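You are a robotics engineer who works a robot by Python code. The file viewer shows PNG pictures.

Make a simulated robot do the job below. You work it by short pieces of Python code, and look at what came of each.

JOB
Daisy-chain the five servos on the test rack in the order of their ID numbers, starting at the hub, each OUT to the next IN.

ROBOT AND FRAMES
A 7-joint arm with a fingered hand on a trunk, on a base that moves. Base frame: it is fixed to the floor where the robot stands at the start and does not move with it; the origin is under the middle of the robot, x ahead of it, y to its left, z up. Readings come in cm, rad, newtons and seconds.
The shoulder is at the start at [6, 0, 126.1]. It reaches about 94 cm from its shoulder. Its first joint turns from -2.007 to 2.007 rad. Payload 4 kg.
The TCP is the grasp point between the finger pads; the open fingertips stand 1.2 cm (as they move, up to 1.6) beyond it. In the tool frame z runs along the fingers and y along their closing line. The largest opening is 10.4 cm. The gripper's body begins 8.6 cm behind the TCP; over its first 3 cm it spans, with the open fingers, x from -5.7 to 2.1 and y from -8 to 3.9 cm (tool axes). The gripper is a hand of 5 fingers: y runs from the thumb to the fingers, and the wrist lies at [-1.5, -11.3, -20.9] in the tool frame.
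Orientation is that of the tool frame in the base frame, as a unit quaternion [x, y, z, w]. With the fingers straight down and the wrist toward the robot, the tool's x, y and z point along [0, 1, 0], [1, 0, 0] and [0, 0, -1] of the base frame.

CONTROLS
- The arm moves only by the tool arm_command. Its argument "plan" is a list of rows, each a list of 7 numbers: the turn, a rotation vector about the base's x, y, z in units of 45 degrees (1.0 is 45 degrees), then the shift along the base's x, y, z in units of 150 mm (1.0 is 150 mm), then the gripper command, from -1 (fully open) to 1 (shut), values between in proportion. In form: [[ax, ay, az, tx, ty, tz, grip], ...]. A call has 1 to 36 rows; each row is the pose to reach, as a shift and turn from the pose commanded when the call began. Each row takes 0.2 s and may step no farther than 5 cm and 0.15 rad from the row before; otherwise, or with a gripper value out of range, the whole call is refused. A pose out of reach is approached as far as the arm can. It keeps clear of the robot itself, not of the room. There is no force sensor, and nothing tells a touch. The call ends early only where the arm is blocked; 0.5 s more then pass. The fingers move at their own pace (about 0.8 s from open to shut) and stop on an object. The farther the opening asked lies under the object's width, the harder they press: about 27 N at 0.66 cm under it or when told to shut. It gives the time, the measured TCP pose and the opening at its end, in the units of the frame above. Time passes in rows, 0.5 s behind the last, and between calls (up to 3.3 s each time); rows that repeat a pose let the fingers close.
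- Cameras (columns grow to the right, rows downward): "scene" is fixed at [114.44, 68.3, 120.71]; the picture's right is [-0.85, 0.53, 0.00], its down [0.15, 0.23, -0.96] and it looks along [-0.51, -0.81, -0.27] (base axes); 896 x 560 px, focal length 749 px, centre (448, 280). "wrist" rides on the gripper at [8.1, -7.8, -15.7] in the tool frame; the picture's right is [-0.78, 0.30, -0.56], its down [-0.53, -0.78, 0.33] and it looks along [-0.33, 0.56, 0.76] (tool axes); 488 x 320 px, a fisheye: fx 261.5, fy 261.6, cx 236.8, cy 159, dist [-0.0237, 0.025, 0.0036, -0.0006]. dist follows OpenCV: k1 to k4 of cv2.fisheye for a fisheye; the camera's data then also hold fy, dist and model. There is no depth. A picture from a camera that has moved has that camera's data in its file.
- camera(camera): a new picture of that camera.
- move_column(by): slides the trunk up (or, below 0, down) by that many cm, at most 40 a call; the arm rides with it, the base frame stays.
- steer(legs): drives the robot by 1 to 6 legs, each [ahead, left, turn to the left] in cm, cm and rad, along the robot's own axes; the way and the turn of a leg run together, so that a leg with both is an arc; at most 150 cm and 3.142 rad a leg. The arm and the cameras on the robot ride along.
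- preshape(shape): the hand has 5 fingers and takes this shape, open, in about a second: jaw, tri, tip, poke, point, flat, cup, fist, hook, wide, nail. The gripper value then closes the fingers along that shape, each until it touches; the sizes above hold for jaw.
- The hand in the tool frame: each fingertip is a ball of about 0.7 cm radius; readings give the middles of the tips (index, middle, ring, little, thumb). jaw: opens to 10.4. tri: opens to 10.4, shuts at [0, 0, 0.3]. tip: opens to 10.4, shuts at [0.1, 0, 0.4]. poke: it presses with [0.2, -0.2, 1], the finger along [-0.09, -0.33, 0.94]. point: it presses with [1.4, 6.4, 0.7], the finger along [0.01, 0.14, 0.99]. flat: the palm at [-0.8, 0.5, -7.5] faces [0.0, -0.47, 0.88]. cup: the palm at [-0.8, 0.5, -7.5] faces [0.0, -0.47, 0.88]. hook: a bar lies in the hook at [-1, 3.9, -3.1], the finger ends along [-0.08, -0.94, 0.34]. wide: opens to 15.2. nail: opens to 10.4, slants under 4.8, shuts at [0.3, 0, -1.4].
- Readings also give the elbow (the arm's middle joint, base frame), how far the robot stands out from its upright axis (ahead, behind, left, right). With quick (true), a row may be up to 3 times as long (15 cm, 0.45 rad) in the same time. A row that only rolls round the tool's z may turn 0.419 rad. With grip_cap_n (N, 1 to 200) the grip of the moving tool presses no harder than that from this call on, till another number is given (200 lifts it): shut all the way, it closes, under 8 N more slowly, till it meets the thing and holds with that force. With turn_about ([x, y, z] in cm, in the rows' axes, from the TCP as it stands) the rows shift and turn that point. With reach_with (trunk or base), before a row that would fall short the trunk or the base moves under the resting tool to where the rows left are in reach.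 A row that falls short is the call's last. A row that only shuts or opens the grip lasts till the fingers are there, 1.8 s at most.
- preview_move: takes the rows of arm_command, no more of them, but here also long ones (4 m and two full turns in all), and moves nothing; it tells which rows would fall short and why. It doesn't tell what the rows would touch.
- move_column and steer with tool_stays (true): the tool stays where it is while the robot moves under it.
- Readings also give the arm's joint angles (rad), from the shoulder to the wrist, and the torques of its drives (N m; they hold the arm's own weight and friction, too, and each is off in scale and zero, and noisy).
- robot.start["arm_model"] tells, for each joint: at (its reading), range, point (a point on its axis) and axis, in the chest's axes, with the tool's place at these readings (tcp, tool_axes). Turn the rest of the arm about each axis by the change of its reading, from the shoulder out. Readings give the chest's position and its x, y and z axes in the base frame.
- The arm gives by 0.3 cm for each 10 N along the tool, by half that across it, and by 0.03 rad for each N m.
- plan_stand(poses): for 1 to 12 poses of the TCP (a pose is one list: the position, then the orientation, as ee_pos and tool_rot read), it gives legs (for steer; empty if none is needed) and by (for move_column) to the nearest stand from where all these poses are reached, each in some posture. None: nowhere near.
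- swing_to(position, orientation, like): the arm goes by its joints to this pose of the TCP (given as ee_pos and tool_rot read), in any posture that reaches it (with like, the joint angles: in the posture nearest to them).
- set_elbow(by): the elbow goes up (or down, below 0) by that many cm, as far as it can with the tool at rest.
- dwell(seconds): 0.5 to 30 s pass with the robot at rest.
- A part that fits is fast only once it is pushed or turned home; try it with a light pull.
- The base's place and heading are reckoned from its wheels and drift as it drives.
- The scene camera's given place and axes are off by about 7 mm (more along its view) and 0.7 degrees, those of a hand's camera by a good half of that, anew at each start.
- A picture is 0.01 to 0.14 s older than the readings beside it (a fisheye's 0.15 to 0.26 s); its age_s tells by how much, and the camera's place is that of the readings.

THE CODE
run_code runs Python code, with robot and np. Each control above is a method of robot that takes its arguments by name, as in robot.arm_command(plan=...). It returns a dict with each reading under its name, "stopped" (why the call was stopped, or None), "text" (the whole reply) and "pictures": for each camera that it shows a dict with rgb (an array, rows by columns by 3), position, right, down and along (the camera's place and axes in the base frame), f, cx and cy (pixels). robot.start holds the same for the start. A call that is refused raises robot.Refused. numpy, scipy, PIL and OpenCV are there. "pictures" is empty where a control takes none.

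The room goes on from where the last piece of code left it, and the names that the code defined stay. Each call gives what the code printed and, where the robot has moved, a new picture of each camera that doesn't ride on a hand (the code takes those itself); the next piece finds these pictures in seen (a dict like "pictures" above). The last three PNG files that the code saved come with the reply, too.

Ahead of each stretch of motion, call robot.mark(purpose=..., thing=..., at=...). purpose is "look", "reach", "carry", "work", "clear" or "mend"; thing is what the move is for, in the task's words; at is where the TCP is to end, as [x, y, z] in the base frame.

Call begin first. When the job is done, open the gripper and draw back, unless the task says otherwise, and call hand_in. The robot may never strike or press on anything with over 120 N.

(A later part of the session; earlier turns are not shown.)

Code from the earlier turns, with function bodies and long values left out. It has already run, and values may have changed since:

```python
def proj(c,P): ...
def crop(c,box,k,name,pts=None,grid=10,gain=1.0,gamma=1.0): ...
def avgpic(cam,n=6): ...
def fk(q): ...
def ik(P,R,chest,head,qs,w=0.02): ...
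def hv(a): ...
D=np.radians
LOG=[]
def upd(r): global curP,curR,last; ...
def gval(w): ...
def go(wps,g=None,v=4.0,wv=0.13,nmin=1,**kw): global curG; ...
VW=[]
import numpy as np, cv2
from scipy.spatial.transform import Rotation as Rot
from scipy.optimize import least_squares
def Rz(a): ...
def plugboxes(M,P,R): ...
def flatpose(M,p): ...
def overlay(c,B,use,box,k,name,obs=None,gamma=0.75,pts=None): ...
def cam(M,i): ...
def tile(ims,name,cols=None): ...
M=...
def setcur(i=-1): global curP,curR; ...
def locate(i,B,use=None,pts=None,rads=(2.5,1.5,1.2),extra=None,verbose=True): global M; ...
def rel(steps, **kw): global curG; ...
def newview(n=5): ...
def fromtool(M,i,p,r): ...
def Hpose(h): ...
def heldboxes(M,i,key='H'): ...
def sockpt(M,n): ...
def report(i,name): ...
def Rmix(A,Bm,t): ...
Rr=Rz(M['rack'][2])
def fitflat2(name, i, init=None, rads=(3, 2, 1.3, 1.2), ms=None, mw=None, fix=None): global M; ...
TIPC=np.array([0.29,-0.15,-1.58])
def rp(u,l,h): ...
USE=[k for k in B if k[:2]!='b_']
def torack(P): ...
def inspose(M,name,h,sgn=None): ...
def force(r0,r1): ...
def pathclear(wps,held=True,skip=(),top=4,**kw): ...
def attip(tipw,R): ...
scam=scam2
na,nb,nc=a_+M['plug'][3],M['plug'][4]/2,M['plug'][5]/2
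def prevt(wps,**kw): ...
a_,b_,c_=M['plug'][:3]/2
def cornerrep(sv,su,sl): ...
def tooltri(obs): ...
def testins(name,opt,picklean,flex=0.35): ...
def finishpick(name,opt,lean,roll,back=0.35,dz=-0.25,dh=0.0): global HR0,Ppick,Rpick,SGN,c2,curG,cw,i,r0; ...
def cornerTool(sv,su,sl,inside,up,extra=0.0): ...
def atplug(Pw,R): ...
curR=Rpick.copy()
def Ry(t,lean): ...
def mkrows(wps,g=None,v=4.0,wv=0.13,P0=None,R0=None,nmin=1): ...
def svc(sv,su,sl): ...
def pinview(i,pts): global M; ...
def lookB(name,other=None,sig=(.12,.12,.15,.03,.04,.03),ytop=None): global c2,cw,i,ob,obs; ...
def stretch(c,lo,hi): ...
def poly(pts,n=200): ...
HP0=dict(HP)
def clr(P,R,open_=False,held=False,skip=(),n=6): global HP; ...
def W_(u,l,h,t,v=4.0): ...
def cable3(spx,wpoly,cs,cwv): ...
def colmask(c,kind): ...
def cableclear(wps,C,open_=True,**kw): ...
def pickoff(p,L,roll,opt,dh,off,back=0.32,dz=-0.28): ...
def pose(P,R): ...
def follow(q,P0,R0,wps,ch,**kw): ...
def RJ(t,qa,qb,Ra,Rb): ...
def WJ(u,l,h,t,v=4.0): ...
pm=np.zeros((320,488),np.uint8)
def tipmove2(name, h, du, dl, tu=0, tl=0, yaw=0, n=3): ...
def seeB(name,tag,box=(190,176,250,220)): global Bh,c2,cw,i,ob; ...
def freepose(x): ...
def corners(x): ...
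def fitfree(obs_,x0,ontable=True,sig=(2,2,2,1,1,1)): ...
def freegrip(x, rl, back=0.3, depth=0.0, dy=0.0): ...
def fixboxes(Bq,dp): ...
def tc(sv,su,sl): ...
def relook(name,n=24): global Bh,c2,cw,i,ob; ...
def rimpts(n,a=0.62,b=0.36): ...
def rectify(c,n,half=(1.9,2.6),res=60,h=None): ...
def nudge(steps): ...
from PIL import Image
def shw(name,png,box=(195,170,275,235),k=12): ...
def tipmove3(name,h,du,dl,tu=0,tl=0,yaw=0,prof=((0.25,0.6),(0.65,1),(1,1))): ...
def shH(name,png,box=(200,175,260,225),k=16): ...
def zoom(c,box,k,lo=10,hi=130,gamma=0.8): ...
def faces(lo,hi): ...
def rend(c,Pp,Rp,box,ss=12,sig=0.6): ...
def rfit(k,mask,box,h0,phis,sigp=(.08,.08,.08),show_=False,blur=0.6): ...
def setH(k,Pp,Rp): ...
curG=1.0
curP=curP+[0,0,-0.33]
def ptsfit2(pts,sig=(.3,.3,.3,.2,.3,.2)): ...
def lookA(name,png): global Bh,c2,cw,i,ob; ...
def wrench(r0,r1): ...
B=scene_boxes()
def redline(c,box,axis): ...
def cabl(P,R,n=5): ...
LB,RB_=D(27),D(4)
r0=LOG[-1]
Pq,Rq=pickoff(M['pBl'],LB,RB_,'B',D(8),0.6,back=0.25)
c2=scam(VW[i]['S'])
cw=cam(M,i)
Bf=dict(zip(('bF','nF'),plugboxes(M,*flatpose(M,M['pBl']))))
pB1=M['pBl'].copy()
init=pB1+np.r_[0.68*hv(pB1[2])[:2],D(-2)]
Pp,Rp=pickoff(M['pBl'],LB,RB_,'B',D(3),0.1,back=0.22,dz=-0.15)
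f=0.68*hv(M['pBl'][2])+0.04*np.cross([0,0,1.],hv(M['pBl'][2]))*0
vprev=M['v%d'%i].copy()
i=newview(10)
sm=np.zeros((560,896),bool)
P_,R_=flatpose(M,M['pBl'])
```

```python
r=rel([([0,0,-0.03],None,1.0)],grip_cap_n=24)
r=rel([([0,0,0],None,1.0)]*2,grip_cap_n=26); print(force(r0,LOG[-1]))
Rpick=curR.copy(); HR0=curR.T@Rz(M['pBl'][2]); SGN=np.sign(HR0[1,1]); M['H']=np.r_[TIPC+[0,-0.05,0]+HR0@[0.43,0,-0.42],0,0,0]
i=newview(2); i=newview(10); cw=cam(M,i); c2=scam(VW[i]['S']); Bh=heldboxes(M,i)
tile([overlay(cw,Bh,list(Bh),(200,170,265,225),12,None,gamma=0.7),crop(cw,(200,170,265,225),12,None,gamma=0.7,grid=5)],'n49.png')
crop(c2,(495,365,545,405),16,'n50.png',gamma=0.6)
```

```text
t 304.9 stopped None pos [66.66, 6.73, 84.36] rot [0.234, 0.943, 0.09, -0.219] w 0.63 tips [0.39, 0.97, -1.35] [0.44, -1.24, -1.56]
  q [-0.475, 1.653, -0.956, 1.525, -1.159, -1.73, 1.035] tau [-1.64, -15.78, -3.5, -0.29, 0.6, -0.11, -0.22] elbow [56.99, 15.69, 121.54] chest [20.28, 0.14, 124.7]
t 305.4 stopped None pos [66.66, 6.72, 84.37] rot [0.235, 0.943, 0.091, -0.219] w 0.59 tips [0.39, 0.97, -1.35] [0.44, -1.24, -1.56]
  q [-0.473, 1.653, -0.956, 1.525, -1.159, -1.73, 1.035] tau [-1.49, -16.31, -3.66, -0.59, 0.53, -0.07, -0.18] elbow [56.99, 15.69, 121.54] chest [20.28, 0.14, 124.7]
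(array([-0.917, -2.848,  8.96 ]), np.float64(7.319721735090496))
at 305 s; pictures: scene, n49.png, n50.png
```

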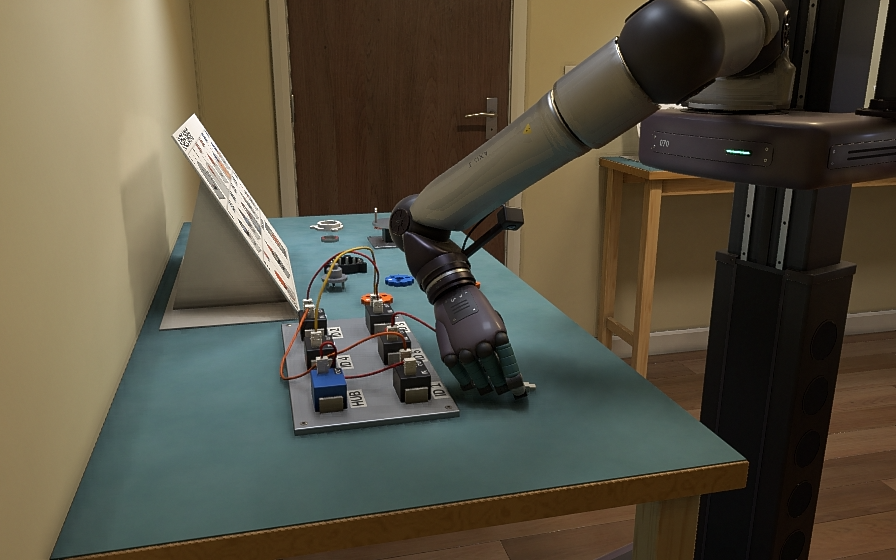

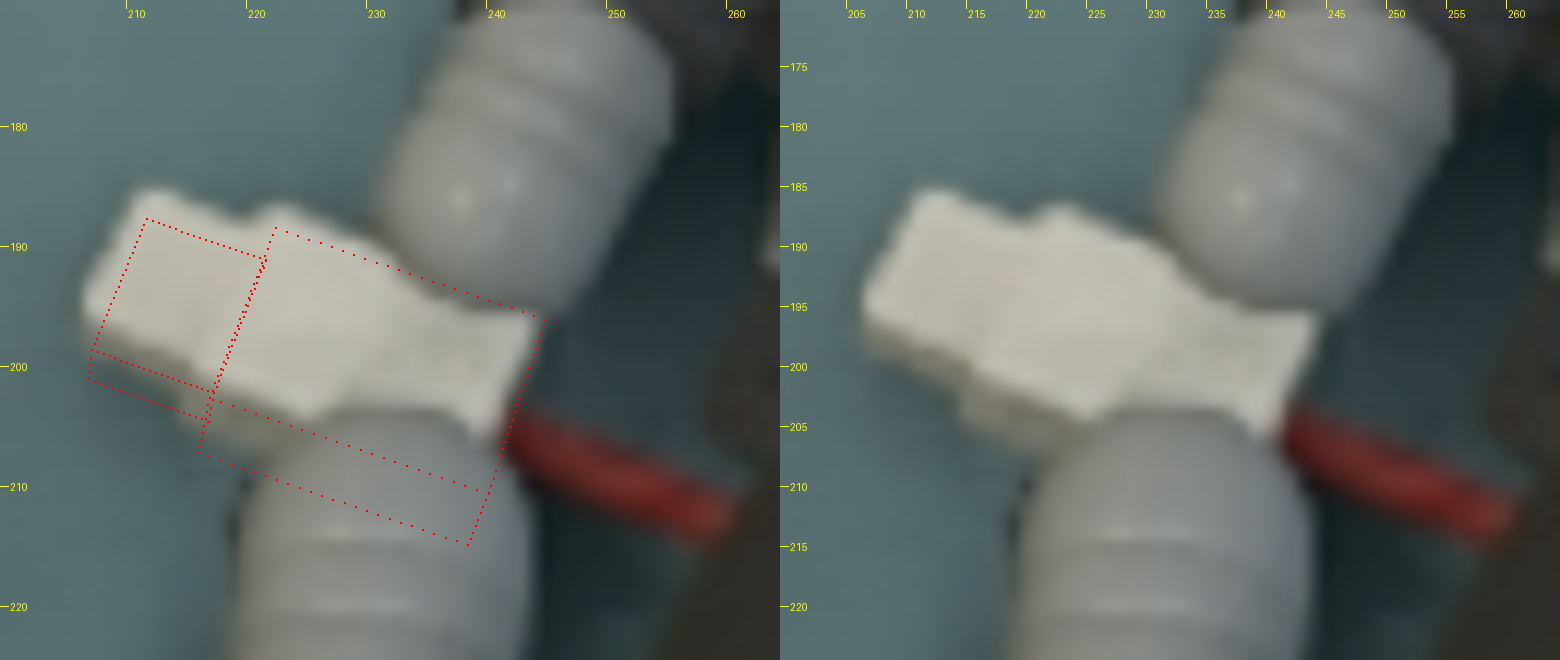

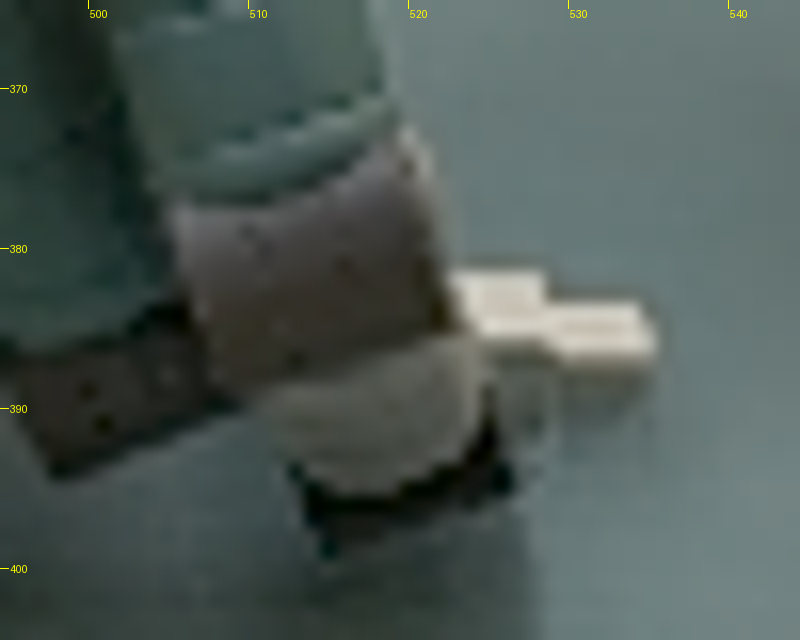

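```python
M['H']=np.r_[M['H'][:3],0,0,0]
Pp_,Rp_=fromtool(M,i,*Hpose(M['H'])); su=np.sign(Hpose(M['H'])[1][1,1])
ptsfit2([(cw,[na,su*nb,nc],(211.0,184.9),(1,1)),(cw,[na,-su*nb,nc],(206.3,195.7),(1,1)),(cw,[a_,su*b_,c_],(221.6,186.0),(1,1)),(cw,[a_,-su*b_,c_],(215.3,200.2),(1,1)),(cw,[-a_,su*b_,c_],(244.8,194.6),(1,.3))],sig=(.1,.15,.1,.03,.03,.06))
c57=cam(M,257); s57=scam(VW[257]['S'])
w_=lambda L:np.array(L)/3-1/3
s_=lambda L:np.array(L)/8+[269.5,234.5]
CY=cable3(s_([(370,740),(372,620),(395,500),(440,380),(490,260),(540,180),(620,125),(760,98)]),w_([(787,310),(800,260),(830,205),(880,165),(935,150),(985,168),(1050,210),(1120,275),(1190,360),(1250,440),(1280,520),(1287,610)]),s57,c57)
CO=cable3(s_([(1085,900),(1075,840),(1030,795),(940,783),(820,805),(680,870),(530,940),(380,1040),(280,1120),(130,1150)]),w_([(388,512),(376,470),(392,420),(440,375),(510,340),(580,315),(640,325),(700,328),(745,335)]),s57,c57)
CH=cable3(s_([(410,975),(412,900),(465,862),(520,910),(522,980),(510,1060)]),w_([(522,275),(512,240),(503,260),(510,300),(545,340),(580,380),(590,420),(570,460)]),s57,c57)
Pi,Ri=inspose(M,'4out',1.0); zz=Rr.T@Ri[:,2]; print('lean',np.degrees(np.arctan2(zz[1],-zz[2])),(Rr.T@Ri[:,1]).round(2))
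for k,(v,rad) in HP0.items(): print(k,torack(Pi+Ri@np.array(v)).round(1),rad,end=' | ')
```

```text
H [ 0.64  -0.166 -1.083] [-1.4 -0.3  1.5] res [ 0.1  0.1 -0.2  0.1  0.3  0.   0.4 -0.1 -0.6 -0.1] pinch [-0.539 -0.013  0.281]
[4.8 1.  5.7] 0.0 | [4.7 0.8 7.5] 0.0 | [4.3 0.4 9.2] 0.1 | [  2.6 -11.4   7.5] 0.0 | [ 2.1 -7.  10.7] 0.0 | [ 1.7 -2.1 13.2] 0.0 | [ 0.5 -2.5 13.8] 1.7 | [-2.  -5.3 13.4] 0.0 | 
[-4.1  9.   5.5] 0.3 | [-4.   9.   6.3] 0.0 | [-3.4  9.1  7.1] 0.1 | [-2.2  8.9  7.3] 0.2 | [-0.6  8.5  7. ] 0.2 | [1.3 8.2 6.1] 0.0 | [3.3 7.8 5.1] 0.0 | [5.3 7.4 3.7] 0.0 | [6.7 6.5 2.3] 0.0 | [8.6 3.5 0.8] 0.0 | 
[5.  9.3 5.4] 0.0 | [4.9 9.2 6.4] 0.0 | [4.2 9.2 6.9] 0.0 | [3.5 9.1 6. ] 0.0 | [3.5 8.6 4.9] 0.0 | [3.6 7.6 3.3] 0.0 | 
lean -62.54258284246111 [ 1.    0.06 -0.03]
idx [ 6.1 -1.   6.5] 0.75 | dip [ 7.7 -0.8  6.2] 0.8 | pip [9.3 1.3 6.7] 0.9 | thumb [ 3.8 -1.1  6.6] 0.8 | tip [ 1.  -0.2  7.2] 0.9 | tmp [0.4 2.7 8.7] 1.6 | mpip [8.3 0.2 8.8] 0.95 | rpip [ 7.5 -0.3 10.5] 0.95 | lpip [ 6.5 -0.3 12.3] 0.85 | mtip [4.6 1.5 9.2] 0.7 | ltip [ 4.4  1.5 12.3] 0.7 | palm [ 3.5  7.  12.6] 3.0 | cam [-3.7 14.6  6.4] 2.0 | wrist [-6.9 14.6 17.4] 4.5 | mdip [ 4.8 -0.   8.5] 0.8 | imcp [7.7 5.3 8.7] 0.95 | mmcp [ 8.3  4.3 10.6] 0.95 | rmcp [ 7.9  3.5 12.5] 0.95 | lmcp [ 7.1  2.7 14.1] 0.9 | uln1 [ 4.6  4.6 15.4] 1.0 | uln2 [ 2.3  6.8 16.1] 1.1 | thenar [0.8 3.7 8.9] 1.7 | ldip [ 4.5  0.  11.8] 0.75 | rdip [ 4.6 -0.2 10.2] 0.8 | wr2 [-1.9 10.1 14.8] 3.3 |
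at 305 s; pictures: none, as the robot has not moved
```

```python
CY2=np.array([rp(*x) for x in [(4.9,1.29,5.2),(4.7,0.8,7.5),(4.3,0.4,9.2),(3.2,-0.6,11.5),(1.7,-2.1,13.2),(-2,-5.3,13.4),(-3.8,-9,11),(-4.07,-11.8,7)]])
upd(last); setcur(i); curP=np.array(last['ee_pos'])+[0,0,-0.3]; curR=Rot.from_quat(last['tool_rot']).as_matrix()
Ri0=Ri.copy()
def leaned(d): return Rot.from_rotvec(Rr@np.radians([d,0,0])).as_matrix()@Ri0
def sight(P,R,X):
    o=np.array(c2['position']); d=(o-X)/np.linalg.norm(o-X); out=[]
    for k,(v,rad) in HP0.items():
        w=P+R@np.array(v)-X; t=w@d
        if t>0.5 and k not in('idx','thumb'): out.append((round(float(np.linalg.norm(w-t*d)-rad),1),k))
    return sorted(out)[:3]
for d in (0,5,10,15):
    R=leaned(d)
    for pos in ((9.3,2.6,7.2),(4.9,-1.28,6.1)):
        P=atplug(rp(*pos),R); print(d,pos,sight(P,R,rp(*pos)+[0,0,-1.5]),clr(P,R,held=True,n=3))
ch=np.array(last['chest position']); qn=np.array(last['joint angles'])
Ri=leaned(10); Pi=atplug(rp(9.3,2.6,7.2),Ri)
qh,e=ik(Pi,Ri,ch,0,np.array([-0.55,1.6,-0.65,1.1,-0.7,0.8,0.85])); print(qh,e)
wps=[(curP+[0,0,1.5],curR,1.0),WJ(-15,10.3,4.5,0.06,2.2),WJ(-11,8.5,9,0.25,2.5),WJ(-3.5,5.5,11,0.6,2.5),WJ(4,3.8,9.2,0.9,2.5),(Pi,Ri,2.0)]
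print(prevt(wps)); pathclear(wps[1:],top=5)
for Cc in (CY2,CO,CH): cableclear(wps,Cc,open_=False)
print(follow(qn,curP,curR,wps,ch)[1])
rows=mkrows(wps); A5=sockpt(M,'5in')+[0,0,1.61]
for n,r_ in enumerate(rows):
    P=curP+15*np.array(r_[3:6]); R=Rot.from_rotvec(np.array(r_[:3])*np.pi/4).as_matrix()@curR; p_,rr=Hpose(M['H']); rear=P+R@(p_-rr[:,0]*0.8)
    print(n,torack(rear).round(1),'nose',(Rr.T@R@rr[:,0]).round(2),'anchor in tool',(R.T@(A5-rear)).round(1),'d %.1f'%np.linalg.norm(A5-rear),'cam',torack(P+R@[8.1,-7.8,-15.7]).round(0))
```

```text
0 (9.3, 2.6, 7.2) [(2.0, 'palm'), (2.2, 'imcp'), (2.4, 'dip')] [('tip', 2.9, 'b_4in'), ('thumb', 3.1, 'b_4in'), ('thenar', 3.4, 'b_hub')]
0 (4.9, -1.28, 6.1) [(1.9, 'imcp'), (2.2, 'palm'), (2.3, 'dip')] [('cam', 0.8, 'b_1in'), ('nose', 1.0, 's4'), ('idx', 1.7, 'b_4in')]
5 (9.3, 2.6, 7.2) [(2.4, 'dip'), (2.5, 'imcp'), (2.6, 'mdip')] [('tip', 2.9, 'b_4in'), ('thumb', 3.1, 'b_4in'), ('nose', 3.7, 's4')]
5 (4.9, -1.28, 6.1) [(2.3, 'dip'), (2.3, 'imcp'), (2.6, 'mdip')] [('nose', 1.0, 's4'), ('cam', 1.6, 'b_1in'), ('idx', 1.7, 'b_4in')]
10 (9.3, 2.6, 7.2) [(2.4, 'dip'), (2.7, 'mdip'), (3.0, 'imcp')] [('tip', 2.9, 'b_4in'), ('thumb', 3.1, 'b_4in'), ('nose', 3.7, 's4')]
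10 (4.9, -1.28, 6.1) [(2.4, 'dip'), (2.7, 'imcp'), (2.8, 'mdip')] [('nose', 1.0, 's4'), ('idx', 1.8, 'b_4in'), ('plug', 1.9, 'b_4in')]
15 (9.3, 2.6, 7.2) [(2.4, 'dip'), (2.9, 'mdip'), (3.4, 'imcp')] [('tip', 2.9, 'b_4in'), ('thumb', 3.1, 'b_4in'), ('nose', 3.7, 's4')]
15 (4.9, -1.28, 6.1) [(2.4, 'dip'), (2.9, 'mdip'), (3.2, 'imcp')] [('nose', 1.1, 's4'), ('idx', 1.8, 'b_4in'), ('plug', 1.9, 'b_4in')]
[-0.493  1.454 -0.692  1.138 -0.684  0.597  0.924] 7.76634755001013e-06
(19, 'every row is in reach')
rows 18 [('thumb', (1.6, 'table', 1)), ('plug', (1.6, 'table', 1)), ('idx', (1.7, 'table', 1)), ('dip', (1.8, 'table', 1)), ('nose', (1.8, 'table', 1)), ('lpip', (2.3, 'plate', 1)), ('tip', (2.4, 'table', 1))]
cable [('tip', (1.9, 19)), ('thumb', (2.0, 18)), ('idx', (3.0, 17)), ('wrist', (3.2, 1)), ('mdip', (3.5, 17)), ('dip', (3.8, 16))]
cable [('dip', (2.9, 11)), ('uln1', (2.9, 1)), ('lpip', (3.2, 4)), ('lmcp', (3.5, 3)), ('idx', (3.9, 10)), ('tmp', (4.1, 19))]
cable [('thenar', (2.8, 19)), ('tmp', (3.1, 19)), ('pip', (3.6, 15)), ('dip', (4.0, 15)), ('idx', (4.8, 15)), ('tip', (5.1, 19))]
q [-0.64  2.25 -2.11  1.15 -1.57 -0.98  3.  ] max q2 2.25 max|q6| 1.74 max|q5| 1.91 err 0.24
0 [-16.2  11.    1.1] nose [-0.98  0.22 -0.  ] anchor in tool [-10.2  -6.9 -10.3] d 16.1 cam [-19.   3.  17.]
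1 [-16.   10.9   2.4] nose [-0.97  0.23 -0.03] anchor in tool [-10.9  -6.8  -8.7] d 15.5 cam [-19.   3.  18.]
2 [-14.6  10.2   4.2] nose [-0.97  0.24 -0.1 ] anchor in tool [-10.9  -6.4  -5.6] d 13.8 cam [-19.   3.  20.]
3 [-13.3   9.7   5.9] nose [-0.94  0.27 -0.2 ] anchor in tool [-10.9  -5.7  -2.3] d 12.5 cam [-19.   3.  22.]
4 [-12.    9.    7.7] nose [-0.9   0.3  -0.31] anchor in tool [-10.2  -4.9   1.1] d 11.4 cam [-20.   4.  23.]
5 [-10.7   8.4   9.1] nose [-0.85  0.32 -0.41] anchor in tool [-8.9 -4.   3.8] d 10.5 cam [-20.   5.  24.]
6 [-9.4  7.8  9.9] nose [-0.79  0.35 -0.5 ] anchor in tool [-7.3 -3.2  5.4] d 9.6 cam [-20.   6.  24.]
7 [-8.1  7.2 10.5] nose [-0.72  0.37 -0.59] anchor in tool [-5.5 -2.4  6.6] d 9.0 cam [-20.   7.  24.]
8 [-6.8  6.6 11.1] nose [-0.64  0.38 -0.66] anchor in tool [-3.6 -2.   7.4] d 8.4 cam [-20.   8.  24.]
9 [-5.5  6.  11.5] nose [-0.56  0.38 -0.74] anchor in tool [-1.6 -1.9  7.6] d 8.0 cam [-19.   9.  23.]
10 [-4.1  5.5 11.7] nose [-0.47  0.37 -0.8 ] anchor in tool [ 0.3 -2.1  7.5] d 7.8 cam [-18.  11.  22.]
11 [-2.6  5.1 11.6] nose [-0.38  0.36 -0.85] anchor in tool [ 1.8 -2.7  6.9] d 7.6 cam [-17.  12.  20.]
12 [-1.1  4.7 11.4] nose [-0.31  0.34 -0.89] anchor in tool [ 2.9 -3.6  6.2] d 7.7 cam [-15.  14.  19.]
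13 [ 0.5  4.3 11. ] nose [-0.23  0.32 -0.92] anchor in tool [ 3.5 -4.9  5.3] d 8.0 cam [-13.  15.  17.]
14 [ 2.1  4.  10.6] nose [-0.15  0.29 -0.95] anchor in tool [ 3.8 -6.3  4.5] d 8.7 cam [-10.  16.  16.]
15 [ 3.8  3.7 10. ] nose [-0.08  0.24 -0.97] anchor in tool [ 3.6 -8.   3.8] d 9.6 cam [-7. 17. 14.]
16 [5.6 3.3 9.5] nose [-0.05  0.22 -0.97] anchor in tool [ 3.4 -9.7  3.2] d 10.8 cam [-5. 18. 13.]
17 [7.4 2.9 8.8] nose [-0.02  0.2  -0.98] anchor in tool [  3.  -11.5   2.6] d 12.1 cam [-2. 18. 12.]
18 [9.3 2.5 8. ] nose [-0.    0.17 -0.98] anchor in tool [  2.2 -13.4   2.1] d 13.7 cam [ 1. 18. 10.]
at 305 s; pictures: scene
```

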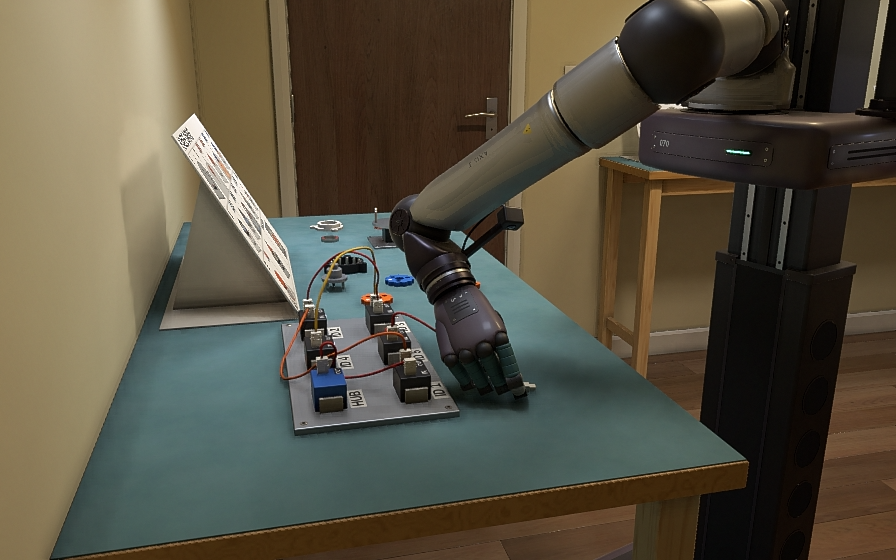

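```python
Ri=leaned(5); Pi=atplug(rp(9.3,2.7,7.2),Ri)
qh,e=ik(Pi,Ri,ch,0,np.array([-0.55,1.6,-0.65,1.1,-0.7,0.8,0.85])); print(qh,e)
wps=[(curP+[0,0,1.5],curR,1.0),WJ(-15.2,10.5,4.5,0.06,2.2),WJ(-11.5,9.5,9.5,0.25,2.5),WJ(-4,7.3,12.5,0.6,2.5),WJ(4,4.6,10,0.9,2.5),(Pi,Ri,2.0)]
rows=mkrows(wps); pv=robot.preview_move(plan=rows); print(pv['text'][:900]); print({k:v for k,v in pv.items() if k not in('text','pictures')})
pathclear(wps[1:],top=5)
for Cc in (CY2,CO,CH): cableclear(wps,Cc,open_=False)
```

```text
[-0.505  1.495 -0.701  1.088 -0.699  0.678  0.904] 4.2980205493935545e-06
every row is in reach
fingertips at the last pose, as now bent (base frame): [[89.9, -9.6, 92.6], [89.6, -6.4, 96.0], [89.2, -6.6, 97.8], [89.2, -6.8, 99.1], [87.8, -8.8, 92.8]]
{'stopped': None, 'every row is in reach': '', 'fingertips at the last pose, as now bent (base frame)': [[89.9, -9.6, 92.6], [89.6, -6.4, 96.0], [89.2, -6.6, 97.8], [89.2, -6.8, 99.1], [87.8, -8.8, 92.8]]}
rows 19 [('thumb', (1.6, 'table', 1)), ('plug', (1.6, 'table', 1)), ('idx', (1.7, 'table', 1)), ('dip', (1.8, 'table', 1)), ('nose', (1.8, 'table', 1)), ('lpip', (2.3, 'plate', 1)), ('tip', (2.4, 'table', 1))]
cable [('tip', (2.0, 20)), ('thumb', (2.4, 19)), ('wrist', (3.2, 1)), ('idx', (3.7, 18)), ('tmp', (4.3, 20)), ('mdip', (4.3, 19))]
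cable [('uln1', (2.9, 1)), ('lpip', (3.6, 4)), ('tmp', (3.7, 20)), ('lmcp', (3.7, 3)), ('thenar', (3.9, 20)), ('dip', (4.2, 12))]
cable [('thenar', (2.3, 20)), ('tmp', (2.7, 20)), ('dip', (4.0, 15)), ('pip', (4.1, 16)), ('idx', (4.6, 16)), ('tip', (4.8, 19))]
at 305 s; pictures: scene
```

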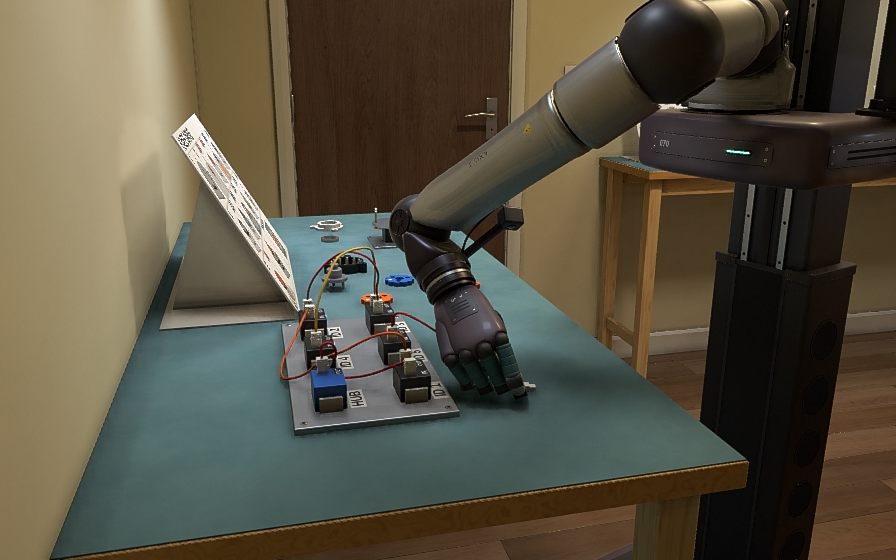

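```python
print(follow(qn,curP,curR,wps,ch)[1])
def jpath(pos,ts,qa,qb,Ra,Rb):
    out=[]; p_=Hpose(M['H'])[0]; Ca=Ra@fk(qa)[1].T; Cb=Rb@fk(qb)[1].T
    for (X,v),t in zip(pos,ts):
        qi=qa*(1-t)+qb*t
        def f(x):
            q=qi.copy(); q[:4]=x; P,R,_=fk(q); return np.r_[ch+P+R@p_-X,3*(x[2]-qi[2]),0.02*(x-qi[:4])]
        x=least_squares(f,qi[:4]).x; q=qi.copy(); q[:4]=x; R=Rmix(Ca,Cb,t)@fk(q)[1]; out.append((atplug(X,R),R,v))
    return out
pos=[(rp(-15.2,10.5,4.5),2.2),(rp(-11.5,9.5,9.5),2.5),(rp(-8,8.5,11.5),2.5),(rp(-4,7.3,12.5),2.5),(rp(0,6,11.8),2.5),(rp(4,4.6,10),2.5)]
wps=[(curP+[0,0,1.5],curR,1.0)]+jpath(pos,[0.05,0.25,0.43,0.6,0.76,0.9],qn,qh,curR,Ri)+[(Pi,Ri,2.0)]
print(prevt(wps)); print(follow(qn,curP,curR,wps,ch)[1]); pathclear(wps[1:],top=5)
for Cc in (CY2,CO,CH): cableclear(wps,Cc,open_=False)
rows=mkrows(wps); q=qn
for n,r_ in enumerate(rows):
    P=curP+15*np.array(r_[3:6]); R=Rot.from_rotvec(np.array(r_[:3])*np.pi/4).as_matrix()@curR; p_,rr=Hpose(M['H']); rear=P+R@(p_-rr[:,0]*0.8); q,e=ik(P,R,ch,0,q)
    print(n,torack(rear).round(1),'anchor in tool',(R.T@(A5-rear)).round(1),q.round(2))
```

```text
q [-0.61  2.3  -2.2   1.13 -1.57 -1.03  3.  ] max q2 2.30 max|q6| 1.74 max|q5| 1.96 err 0.92
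(19, 'every row is in reach')
q [-0.61  2.3  -2.2   1.13 -1.57 -1.03  3.  ] max q2 2.30 max|q6| 1.74 max|q5| 1.96 err 0.92
rows 18 [('thumb', (1.7, 'table', 1)), ('plug', (1.7, 'table', 1)), ('idx', (1.8, 'table', 1)), ('dip', (1.9, 'table', 1)), ('nose', (1.9, 'table', 1)), ('lpip', (2.4, 'plate', 1)), ('tip', (2.5, 'table', 1))]
cable [('tip', (2.0, 19)), ('thumb', (2.4, 18)), ('wrist', (3.2, 1)), ('idx', (3.7, 17)), ('tmp', (4.3, 19)), ('mdip', (4.3, 18))]
cable [('uln1', (2.9, 1)), ('lmcp', (3.4, 3)), ('lpip', (3.5, 4)), ('tmp', (3.7, 19)), ('thenar', (3.9, 19)), ('uln2', (4.2, 1))]
cable [('thenar', (2.3, 19)), ('tmp', (2.7, 19)), ('dip', (4.2, 15)), ('pip', (4.4, 15)), ('idx', (4.7, 16)), ('tip', (4.8, 18))]
0 [-16.2  11.    1.1] anchor in tool [-10.2  -6.9 -10.3] [-0.47  1.65 -0.96  1.54 -1.16 -1.74  1.03]
1 [-16.   10.8   2.4] anchor in tool [-11.2  -6.2  -8.8] [-0.49  1.61 -0.97  1.6  -1.14 -1.72  1.04]
2 [-14.7  10.3   4.3] anchor in tool [-11.7  -4.8  -5.9] [-0.52  1.55 -0.99  1.69 -1.09 -1.67  1.05]
3 [-13.7   9.9   5.9] anchor in tool [-12.   -3.8  -3. ] [-0.56  1.51 -1.03  1.78 -1.04 -1.6   1.08]
4 [-12.7   9.6   7.5] anchor in tool [-11.9  -2.9  -0.1] [-0.62  1.46 -1.06  1.85 -1.   -1.52  1.1 ]
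5 [-11.7   9.3   9. ] anchor in tool [-11.2  -2.1   2.5] [-0.68  1.43 -1.1   1.92 -0.95 -1.43  1.14]
6 [-10.6   8.9  10.1] anchor in tool [-10.1  -1.6   4.7] [-0.75  1.41 -1.13  1.96 -0.91 -1.32  1.18]
7 [-9.3  8.5 11.1] anchor in tool [-8.3 -1.3  6.6] [-0.82  1.4  -1.18  1.98 -0.89 -1.19  1.24]
8 [-7.8  8.1 11.9] anchor in tool [-6.3 -1.3  8. ] [-0.88  1.41 -1.21  1.97 -0.89 -1.06  1.31]
9 [-6.2  7.6 12.6] anchor in tool [-4.1 -1.6  9. ] [-0.93  1.43 -1.24  1.94 -0.93 -0.92  1.39]
10 [-4.5  7.1 13.1] anchor in tool [-1.7 -2.1  9.5] [-0.96  1.45 -1.27  1.9  -1.01 -0.78  1.5 ]
11 [-2.8  6.6 13.1] anchor in tool [ 0.3 -2.9  9.2] [-0.97  1.49 -1.27  1.84 -1.12 -0.64  1.64]
12 [-1.2  6.2 12.8] anchor in tool [ 1.9 -3.7  8.5] [-0.98  1.54 -1.28  1.76 -1.3  -0.53  1.86]
13 [ 0.5  5.6 12.5] anchor in tool [ 3.3 -4.9  7.6] [-0.99  1.66 -1.35  1.66 -1.53 -0.52  2.17]
14 [ 2.4  5.  11.6] anchor in tool [ 4.  -6.5  6.3] [-0.97  1.82 -1.46  1.54 -1.72 -0.58  2.49]
15 [ 4.3  4.4 10.7] anchor in tool [ 4.1 -8.3  5. ] [-0.92  1.95 -1.57  1.41 -1.86 -0.67  2.75]
16 [6.1 3.8 9.8] anchor in tool [  3.7 -10.    3.9] [-0.86  2.   -1.63  1.31 -1.92 -0.71  2.88]
17 [7.7 3.2 8.9] anchor in tool [  3.2 -11.7   3. ] [-0.79  2.05 -1.71  1.2  -1.96 -0.77  3.  ]
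18 [9.3 2.6 8. ] anchor in tool [  2.4 -13.4   2.1] [-0.61  2.3  -2.2   1.13 -1.57 -1.03  3.  ]
at 305 s; pictures: scene
```

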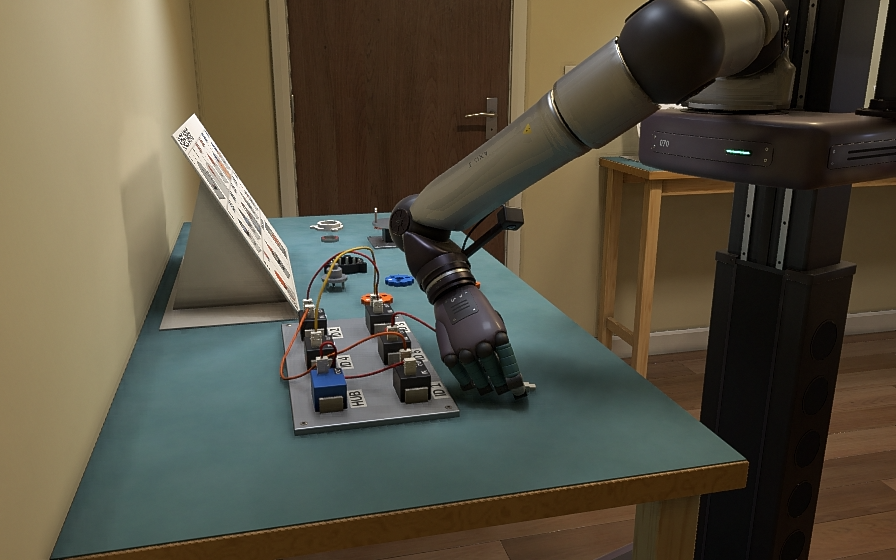

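```python
def rowof(P,R): return [float(x) for x in np.r_[Rot.from_matrix(R@curR.T).as_rotvec()/(np.pi/4),(P-curP)/15,curG]]
base=mkrows(wps)
for sgn in (1,-1):
    ext=[]
    for a in np.arange(1,9)*0.25:
        ext.append(rowof(Pi,Ri@Rot.from_rotvec([0,0,sgn*a]).as_matrix()))
    print(sgn,robot.preview_move(plan=base+ext)['text'].split('\n')[0][:400])
ax=fk(qh)[1].T@Rot.from_matrix(fk(qh+np.eye(7)[6]*0.1)[1]@fk(qh)[1].T).as_rotvec()/0.1; print('q7 axis in tool',ax)
# turn about the last joint's own axis
for sgn in (1,-1):
    ext=[]
    for a in np.arange(1,13)*0.14:
        P,R,_=fk(qh+np.eye(7)[6]*a*sgn); ext.append(rowof(ch+P,R))
    print('q7',sgn,robot.preview_move(plan=base+ext)['text'].split('\n')[0][:400])
```

```text
1 would fall short: row 24, 25, 26, 27 (row 24: joint 4 at its end (1 is at the shoulder); short by 0.1 cm and 0.105 rad; no clear posture reaches the last pose from here; it does with the base 10.0 cm ahead and 0.0 to the left and the trunk moved by -15.0; with reach_with the robot looks for a place from which the rows are in reach)
-1 would fall short: row 27 (row 27: joint 4 at its end (1 is at the shoulder); short by 0.2 cm and 0.262 rad; no clear posture reaches the last pose from here; it does with the base 10.0 cm ahead and 0.0 to the left; it does with the tool turned by [0.157, -0.297, 0.401] rad about the base axes; with reach_with the robot looks for a place from which the rows are in reach)
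q7 axis in tool [-0.     0.602  0.799]
q7 1 every row is in reach
q7 -1 every row is in reach
at 305 s; pictures: scene
```

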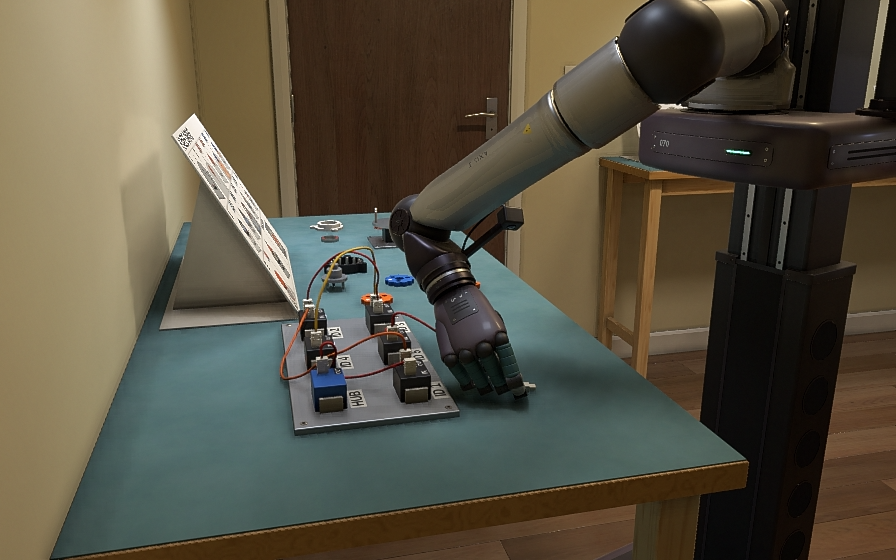

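```python
robot.mark(purpose='carry',thing='last red cable, plug to ID4 OUT',at=[float(x) for x in attip(sockpt(M,'4out')+[0,0,1.0],Ri0)])
go(wps)
i=newview(2); i=newview(14); VW[i]['S']=avgpic('scene',20); ob=locate(i,B,USE+['b_hub'],extra=pm>0,rads=(4,3,2,1.5,1.2)); cw=cam(M,i); c2=scam(VW[i]['S']); Bh=heldboxes(M,i); report(i,'4out')
a=proj(c2,Bh['bH'][0])[0]; sb=(int(a[0]-16),int(a[1]-16),int(a[0]+16),int(a[1]+22))
tile([overlay(cw,Bh,list(Bh),(198,175,256,222),15,None,gamma=0.7),overlay(c2,Bh,list(Bh),sb,19,None,gamma=0.7)],'n51.png')
Image.fromarray(np.clip((cw['rgb']/255.)**0.7*255,0,255).astype(np.uint8)).resize((1464,960),Image.LANCZOS).save('n52.png')
```

```text
t 310.5 stopped None pos [88.74, -10.69, 92.22] rot [0.688, 0.542, -0.387, 0.289] w 0.33 tips [0.44, 0.89, -1.16] [0.23, -1.34, -1.55]
  q [-0.475, 1.468, -0.621, 1.089, -0.817, 0.709, 0.958] tau [-0.86, -21.83, -5.79, -3.56, -0.69, 0.57, 0.07] elbow [57.16, 15.86, 128.56] chest [20.36, 0.21, 125.01]
  rows 19 err [-0.03  0.13 -0.04] [-0.14  0.16  0.12]
view 267 n 503 rms 0.84 corr [-0.012 -0.054 -0.087  0.001  0.002 -0.001] tool [ 88.802 -10.55   92.188]
tip - socket (u,l,h) [4.335 4.371 2.064] axis tilt u,l [-0.1  4.7] yaw 0.3
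at 310 s; pictures: scene, n51.png, n52.png
```

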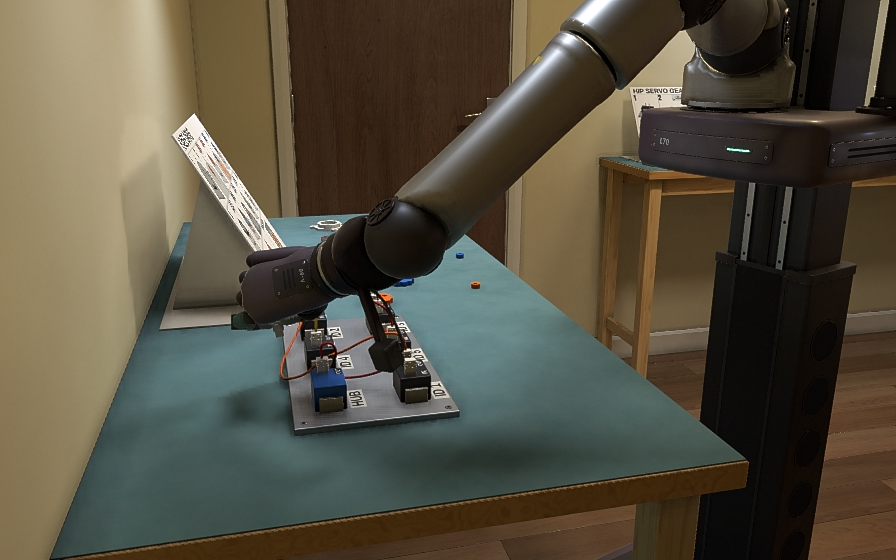

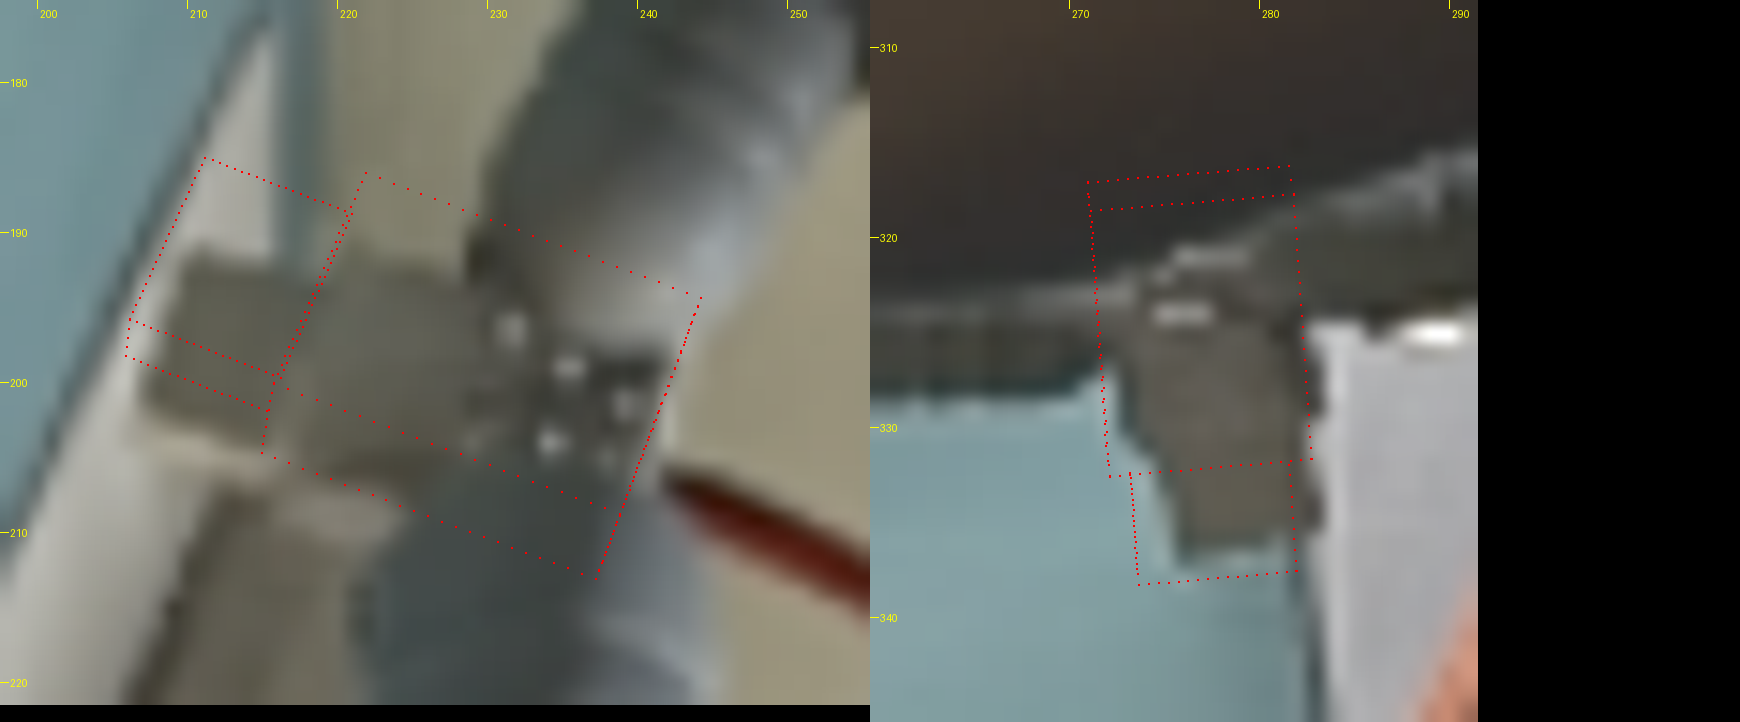

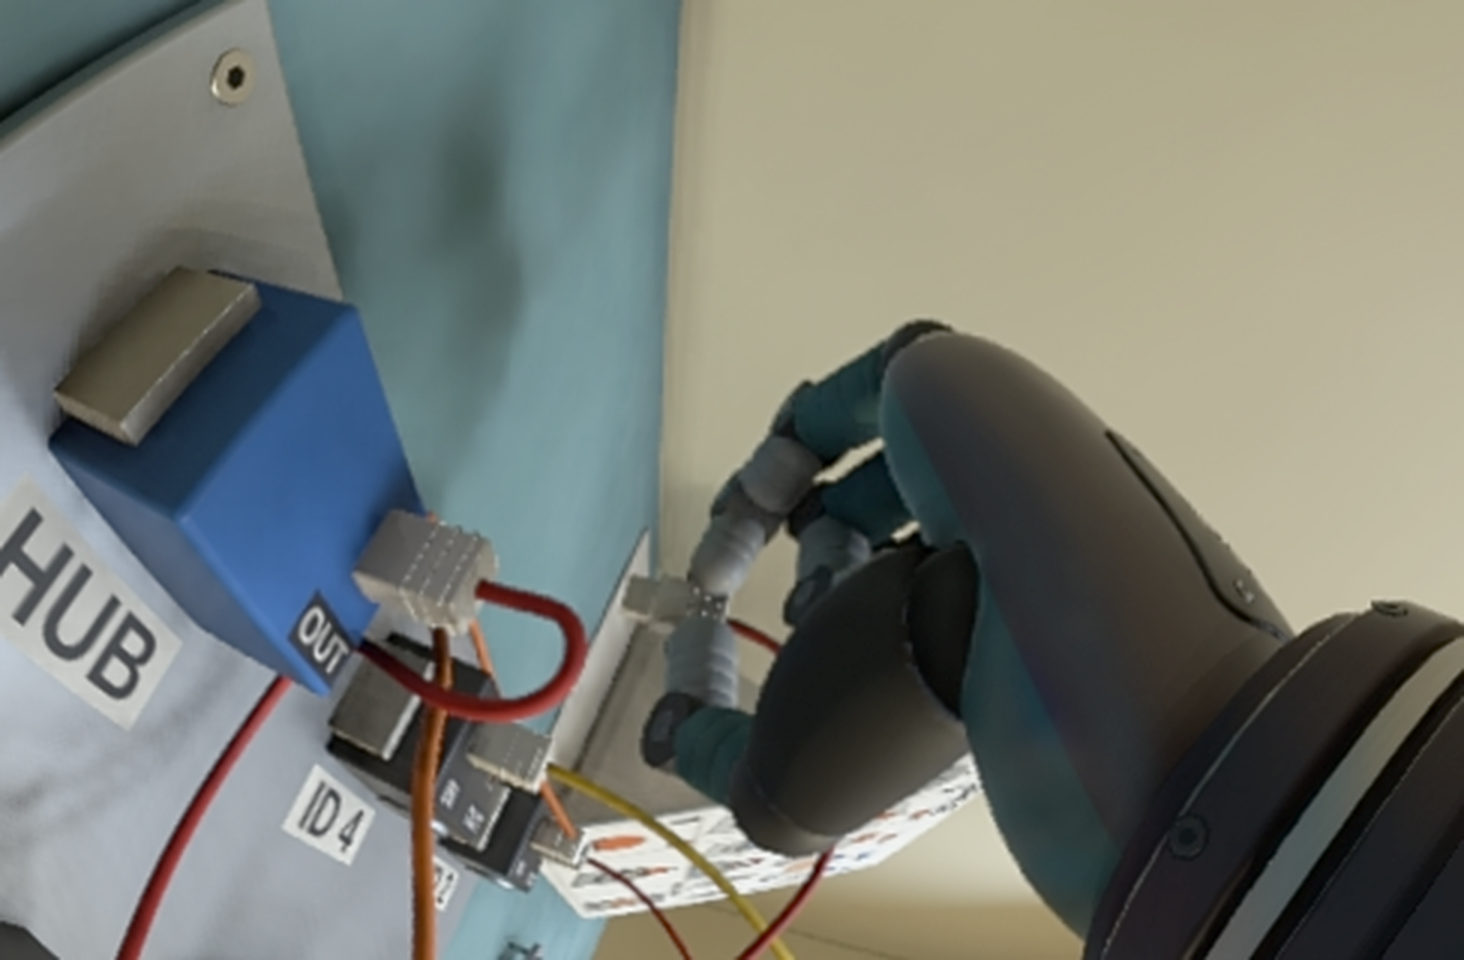

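```python
VW[i]['S']=avgpic('scene',40); c2=scam(VW[i]['S'])
tile([crop(stretch(cw,10,130),(200,182,248,216),21,None,gamma=0.9,grid=5),crop(stretch(c2,30,190),(266,316,290,342),28,None,gamma=0.8,grid=5)],'n53.png')
np.set_printoptions(linewidth=220)
g=c2['rgb'].astype(float); print('   ',np.arange(269,287))
for y in range(322,340): print(y,g[y,269:287].mean(1).round().astype(int))
s=Bh['bH'][0]
for nm,c in (('w',cw),('s',c2)): print(nm,[ (proj(c,[s+Rr@np.eye(3)[k]])[0]-proj(c,[s])[0]).round(2) for k in range(3)])
```

```text
[269 270 271 272 273 274 275 276 277 278 279 280 281 282 283 284 285 286]
322 [27 29 33 39 59 53 78 50 52 50 52 47 44 40 37 37 36 35]
323 [60 68 78 84 85 46 47 49 48 38 44 52 47 43 38 34 34 34]
324 [ 55  55  57  59  60  54 109 103  99  44  36  40  39  31  47  45  41  24]
325 [ 36  34  43  48  52  56  58  49  51  52  55  48  28  37 130 167 149  60]
326 [ 36  31  32  38  49  60  57  55  52  56  55  51  41  35  91 173 165 153]
327 [ 33  28  37  72  43  54  53  53  58  56  54  51  42  35  52 175 157 155]
328 [ 36  45 108 130  43  53  54  58  58  59  55  50  49  38  50 180 156 152]
329 [119 130 128 136  47  56  55  55  58  60  60  55  56  45  46 158 154 149]
330 [122 122 121 130  55  54  58  59  62  59  62  56  55  53 118 171 152 146]
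331 [119 119 119 126 104  53  56  56  59  57  54  52  52  50 137 164 149 146]
332 [119 120 121 123 132 114  55  57  57  57  56  55  55  50 111 164 146 143]
333 [119 121 122 122 127 137  62  55  57  57  56  56  53  48  83 166 145 146]
334 [122 122 123 123 125 133  92  53  58  58  57  57  54  50  53 167 147 147]
335 [124 124 125 125 127 130 109  52  56  57  55  55  55  51  56 166 152 149]
336 [124 126 126 126 125 127 122  51  53  54  56  57  81  60 117 162 146 143]
337 [125 124 123 123 124 124 130  73  82  95 112 103 104  67 121 160 145 144]
338 [122 121 120 119 120 119 117 124 108 101  97  93  96  61 109 160 146 141]
339 [121 121 120 120 119 119 116 113 109 104  98  97  96  69  98 162 147 137]
w [array([  4.81, -11.76]), array([ 0.74, -7.5 ]), array([14.07,  4.64])]
s [array([-9.17,  0.73]), array([0.33, 2.96]), array([-0.55, -8.45])]
at 310 s; pictures: none, as the robot has not moved
```

```python
tile([crop(stretch(cw,10,130),(200,182,248,216),21,None,gamma=0.9,grid=5),crop(stretch(c2,20,190),(266,316,290,342),28,None,gamma=0.7,grid=5)],'n54.png')
```

```text
at 310 s; pictures: none, as the robot has not moved
```

View /workdir/runs/start0/n54.png

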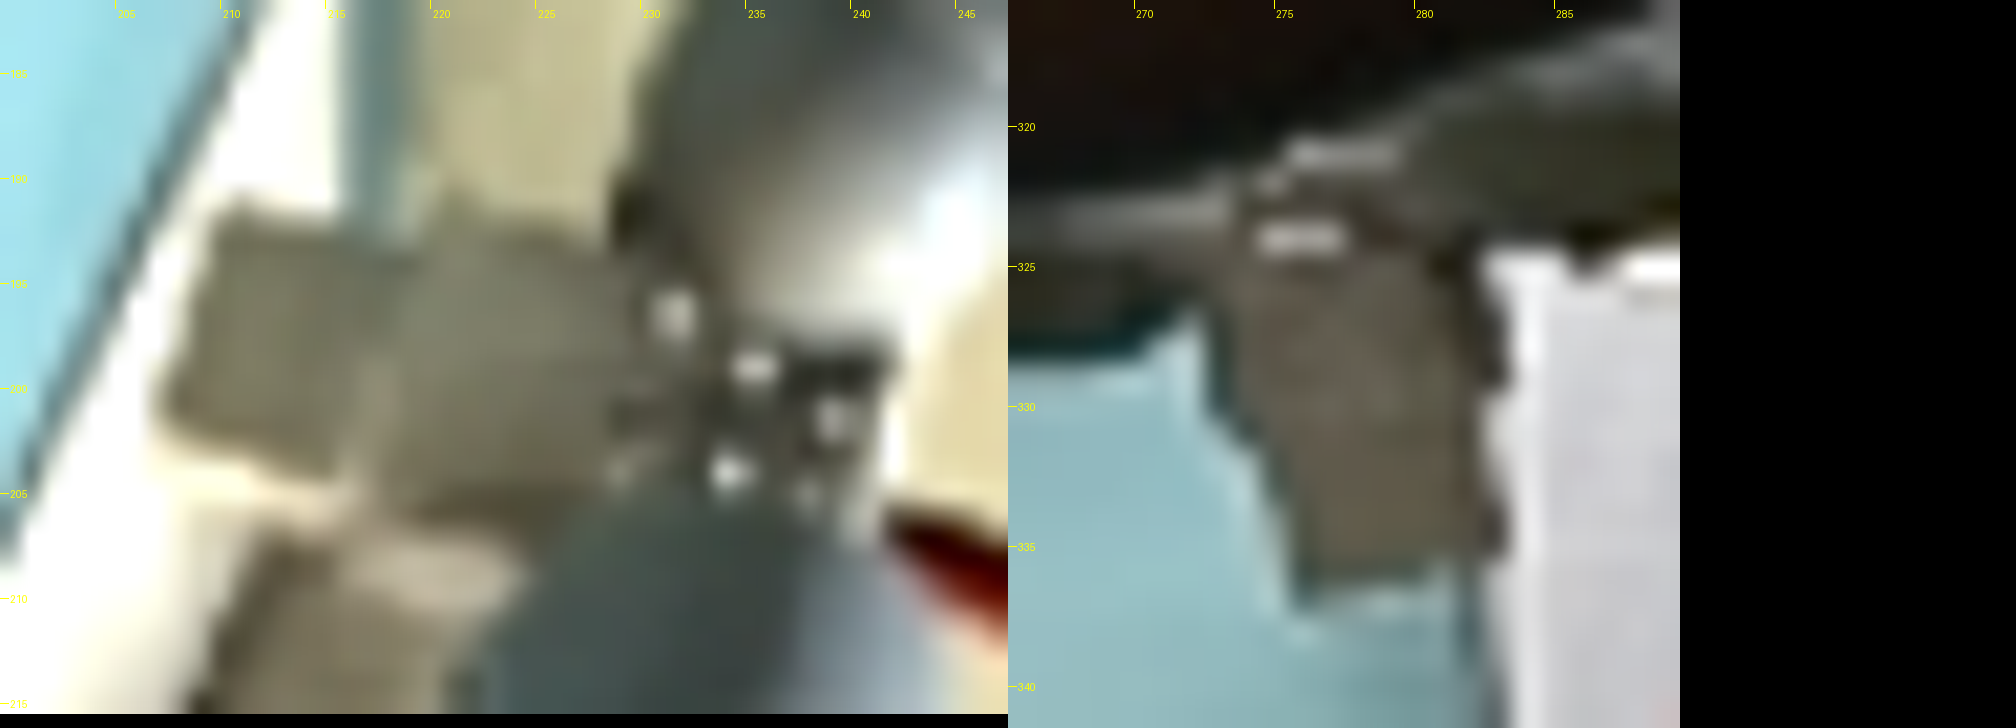

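```python
Htab=M['H'].copy()
Pp_,Rp_=fromtool(M,i,*Hpose(M['H'])); Q=Rr.T@Rp_; su=np.sign(Q[0,1]); sl=np.sign(Q[1,2]); print(su,sl)
pts=[(cw,[na,su*nb,sl*nc],(209.8,191.1),(1,1)),(cw,[na,-su*nb,sl*nc],(206.8,201.8),(1,1)),(cw,[a_,su*b_,sl*c_],(220.3,190.5),(1,1)),(cw,[a_,-su*b_,sl*c_],(216.4,205.0),(.6,.7)),(cw,[a_,-su*b_,-sl*c_],(215.3,210),(.3,.4)),(cw,[-a_,su*b_,sl*c_],(242.6,197.6),(.8,.3)),
 (c2,[na,su*nb,sl*nc],(275.6,337.2),(1,1)),(c2,[na,-su*nb,-sl*nc],(283.6,334.9),(1,.5)),(c2,[na,-su*nb,sl*nc],(282.9,335.7),(.3,.8)),(c2,[a_,su*b_,sl*c_],(272.8,331),(.8,.5)),(c2,[a_,-su*b_,-sl*c_],(283.8,328.5),(.8,.3))]
ptsfit2(pts,sig=(.3,.3,.3,.25,.3,.25)); report(i,'4out'); Bh=heldboxes(M,i)
tile([overlay(stretch(cw,10,130),Bh,list(Bh),(200,182,248,216),21,None,gamma=0.9),overlay(stretch(c2,20,190),Bh,list(Bh),(266,314,290,342),25,None,gamma=0.7)],'n55.png')
print(Htab,M['H'])
```

```text
-1.0 1.0
H [ 0.373 -0.219 -0.658] [ 6.   2.6 -3.3] res [-0.2 -0.3 -0.3 -0.1  0.1  0.4  0.2 -0.1 -0.  -0.1  0.2 -0.2 -0.1 -0.2  0.1 -0.1  0.2 -0.3  0.2  0.2 -0.2 -0.1] pinch [-0.46   0.091  0.801]
tip - socket (u,l,h) [4.111 3.935 2.087] axis tilt u,l [-7.8  7.3] yaw -3.3
[ 0.64  -0.166 -1.083 -0.024 -0.006  0.027] [ 0.373 -0.219 -0.658  0.104  0.045 -0.057]
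at 310 s; pictures: none, as the robot has not moved
```

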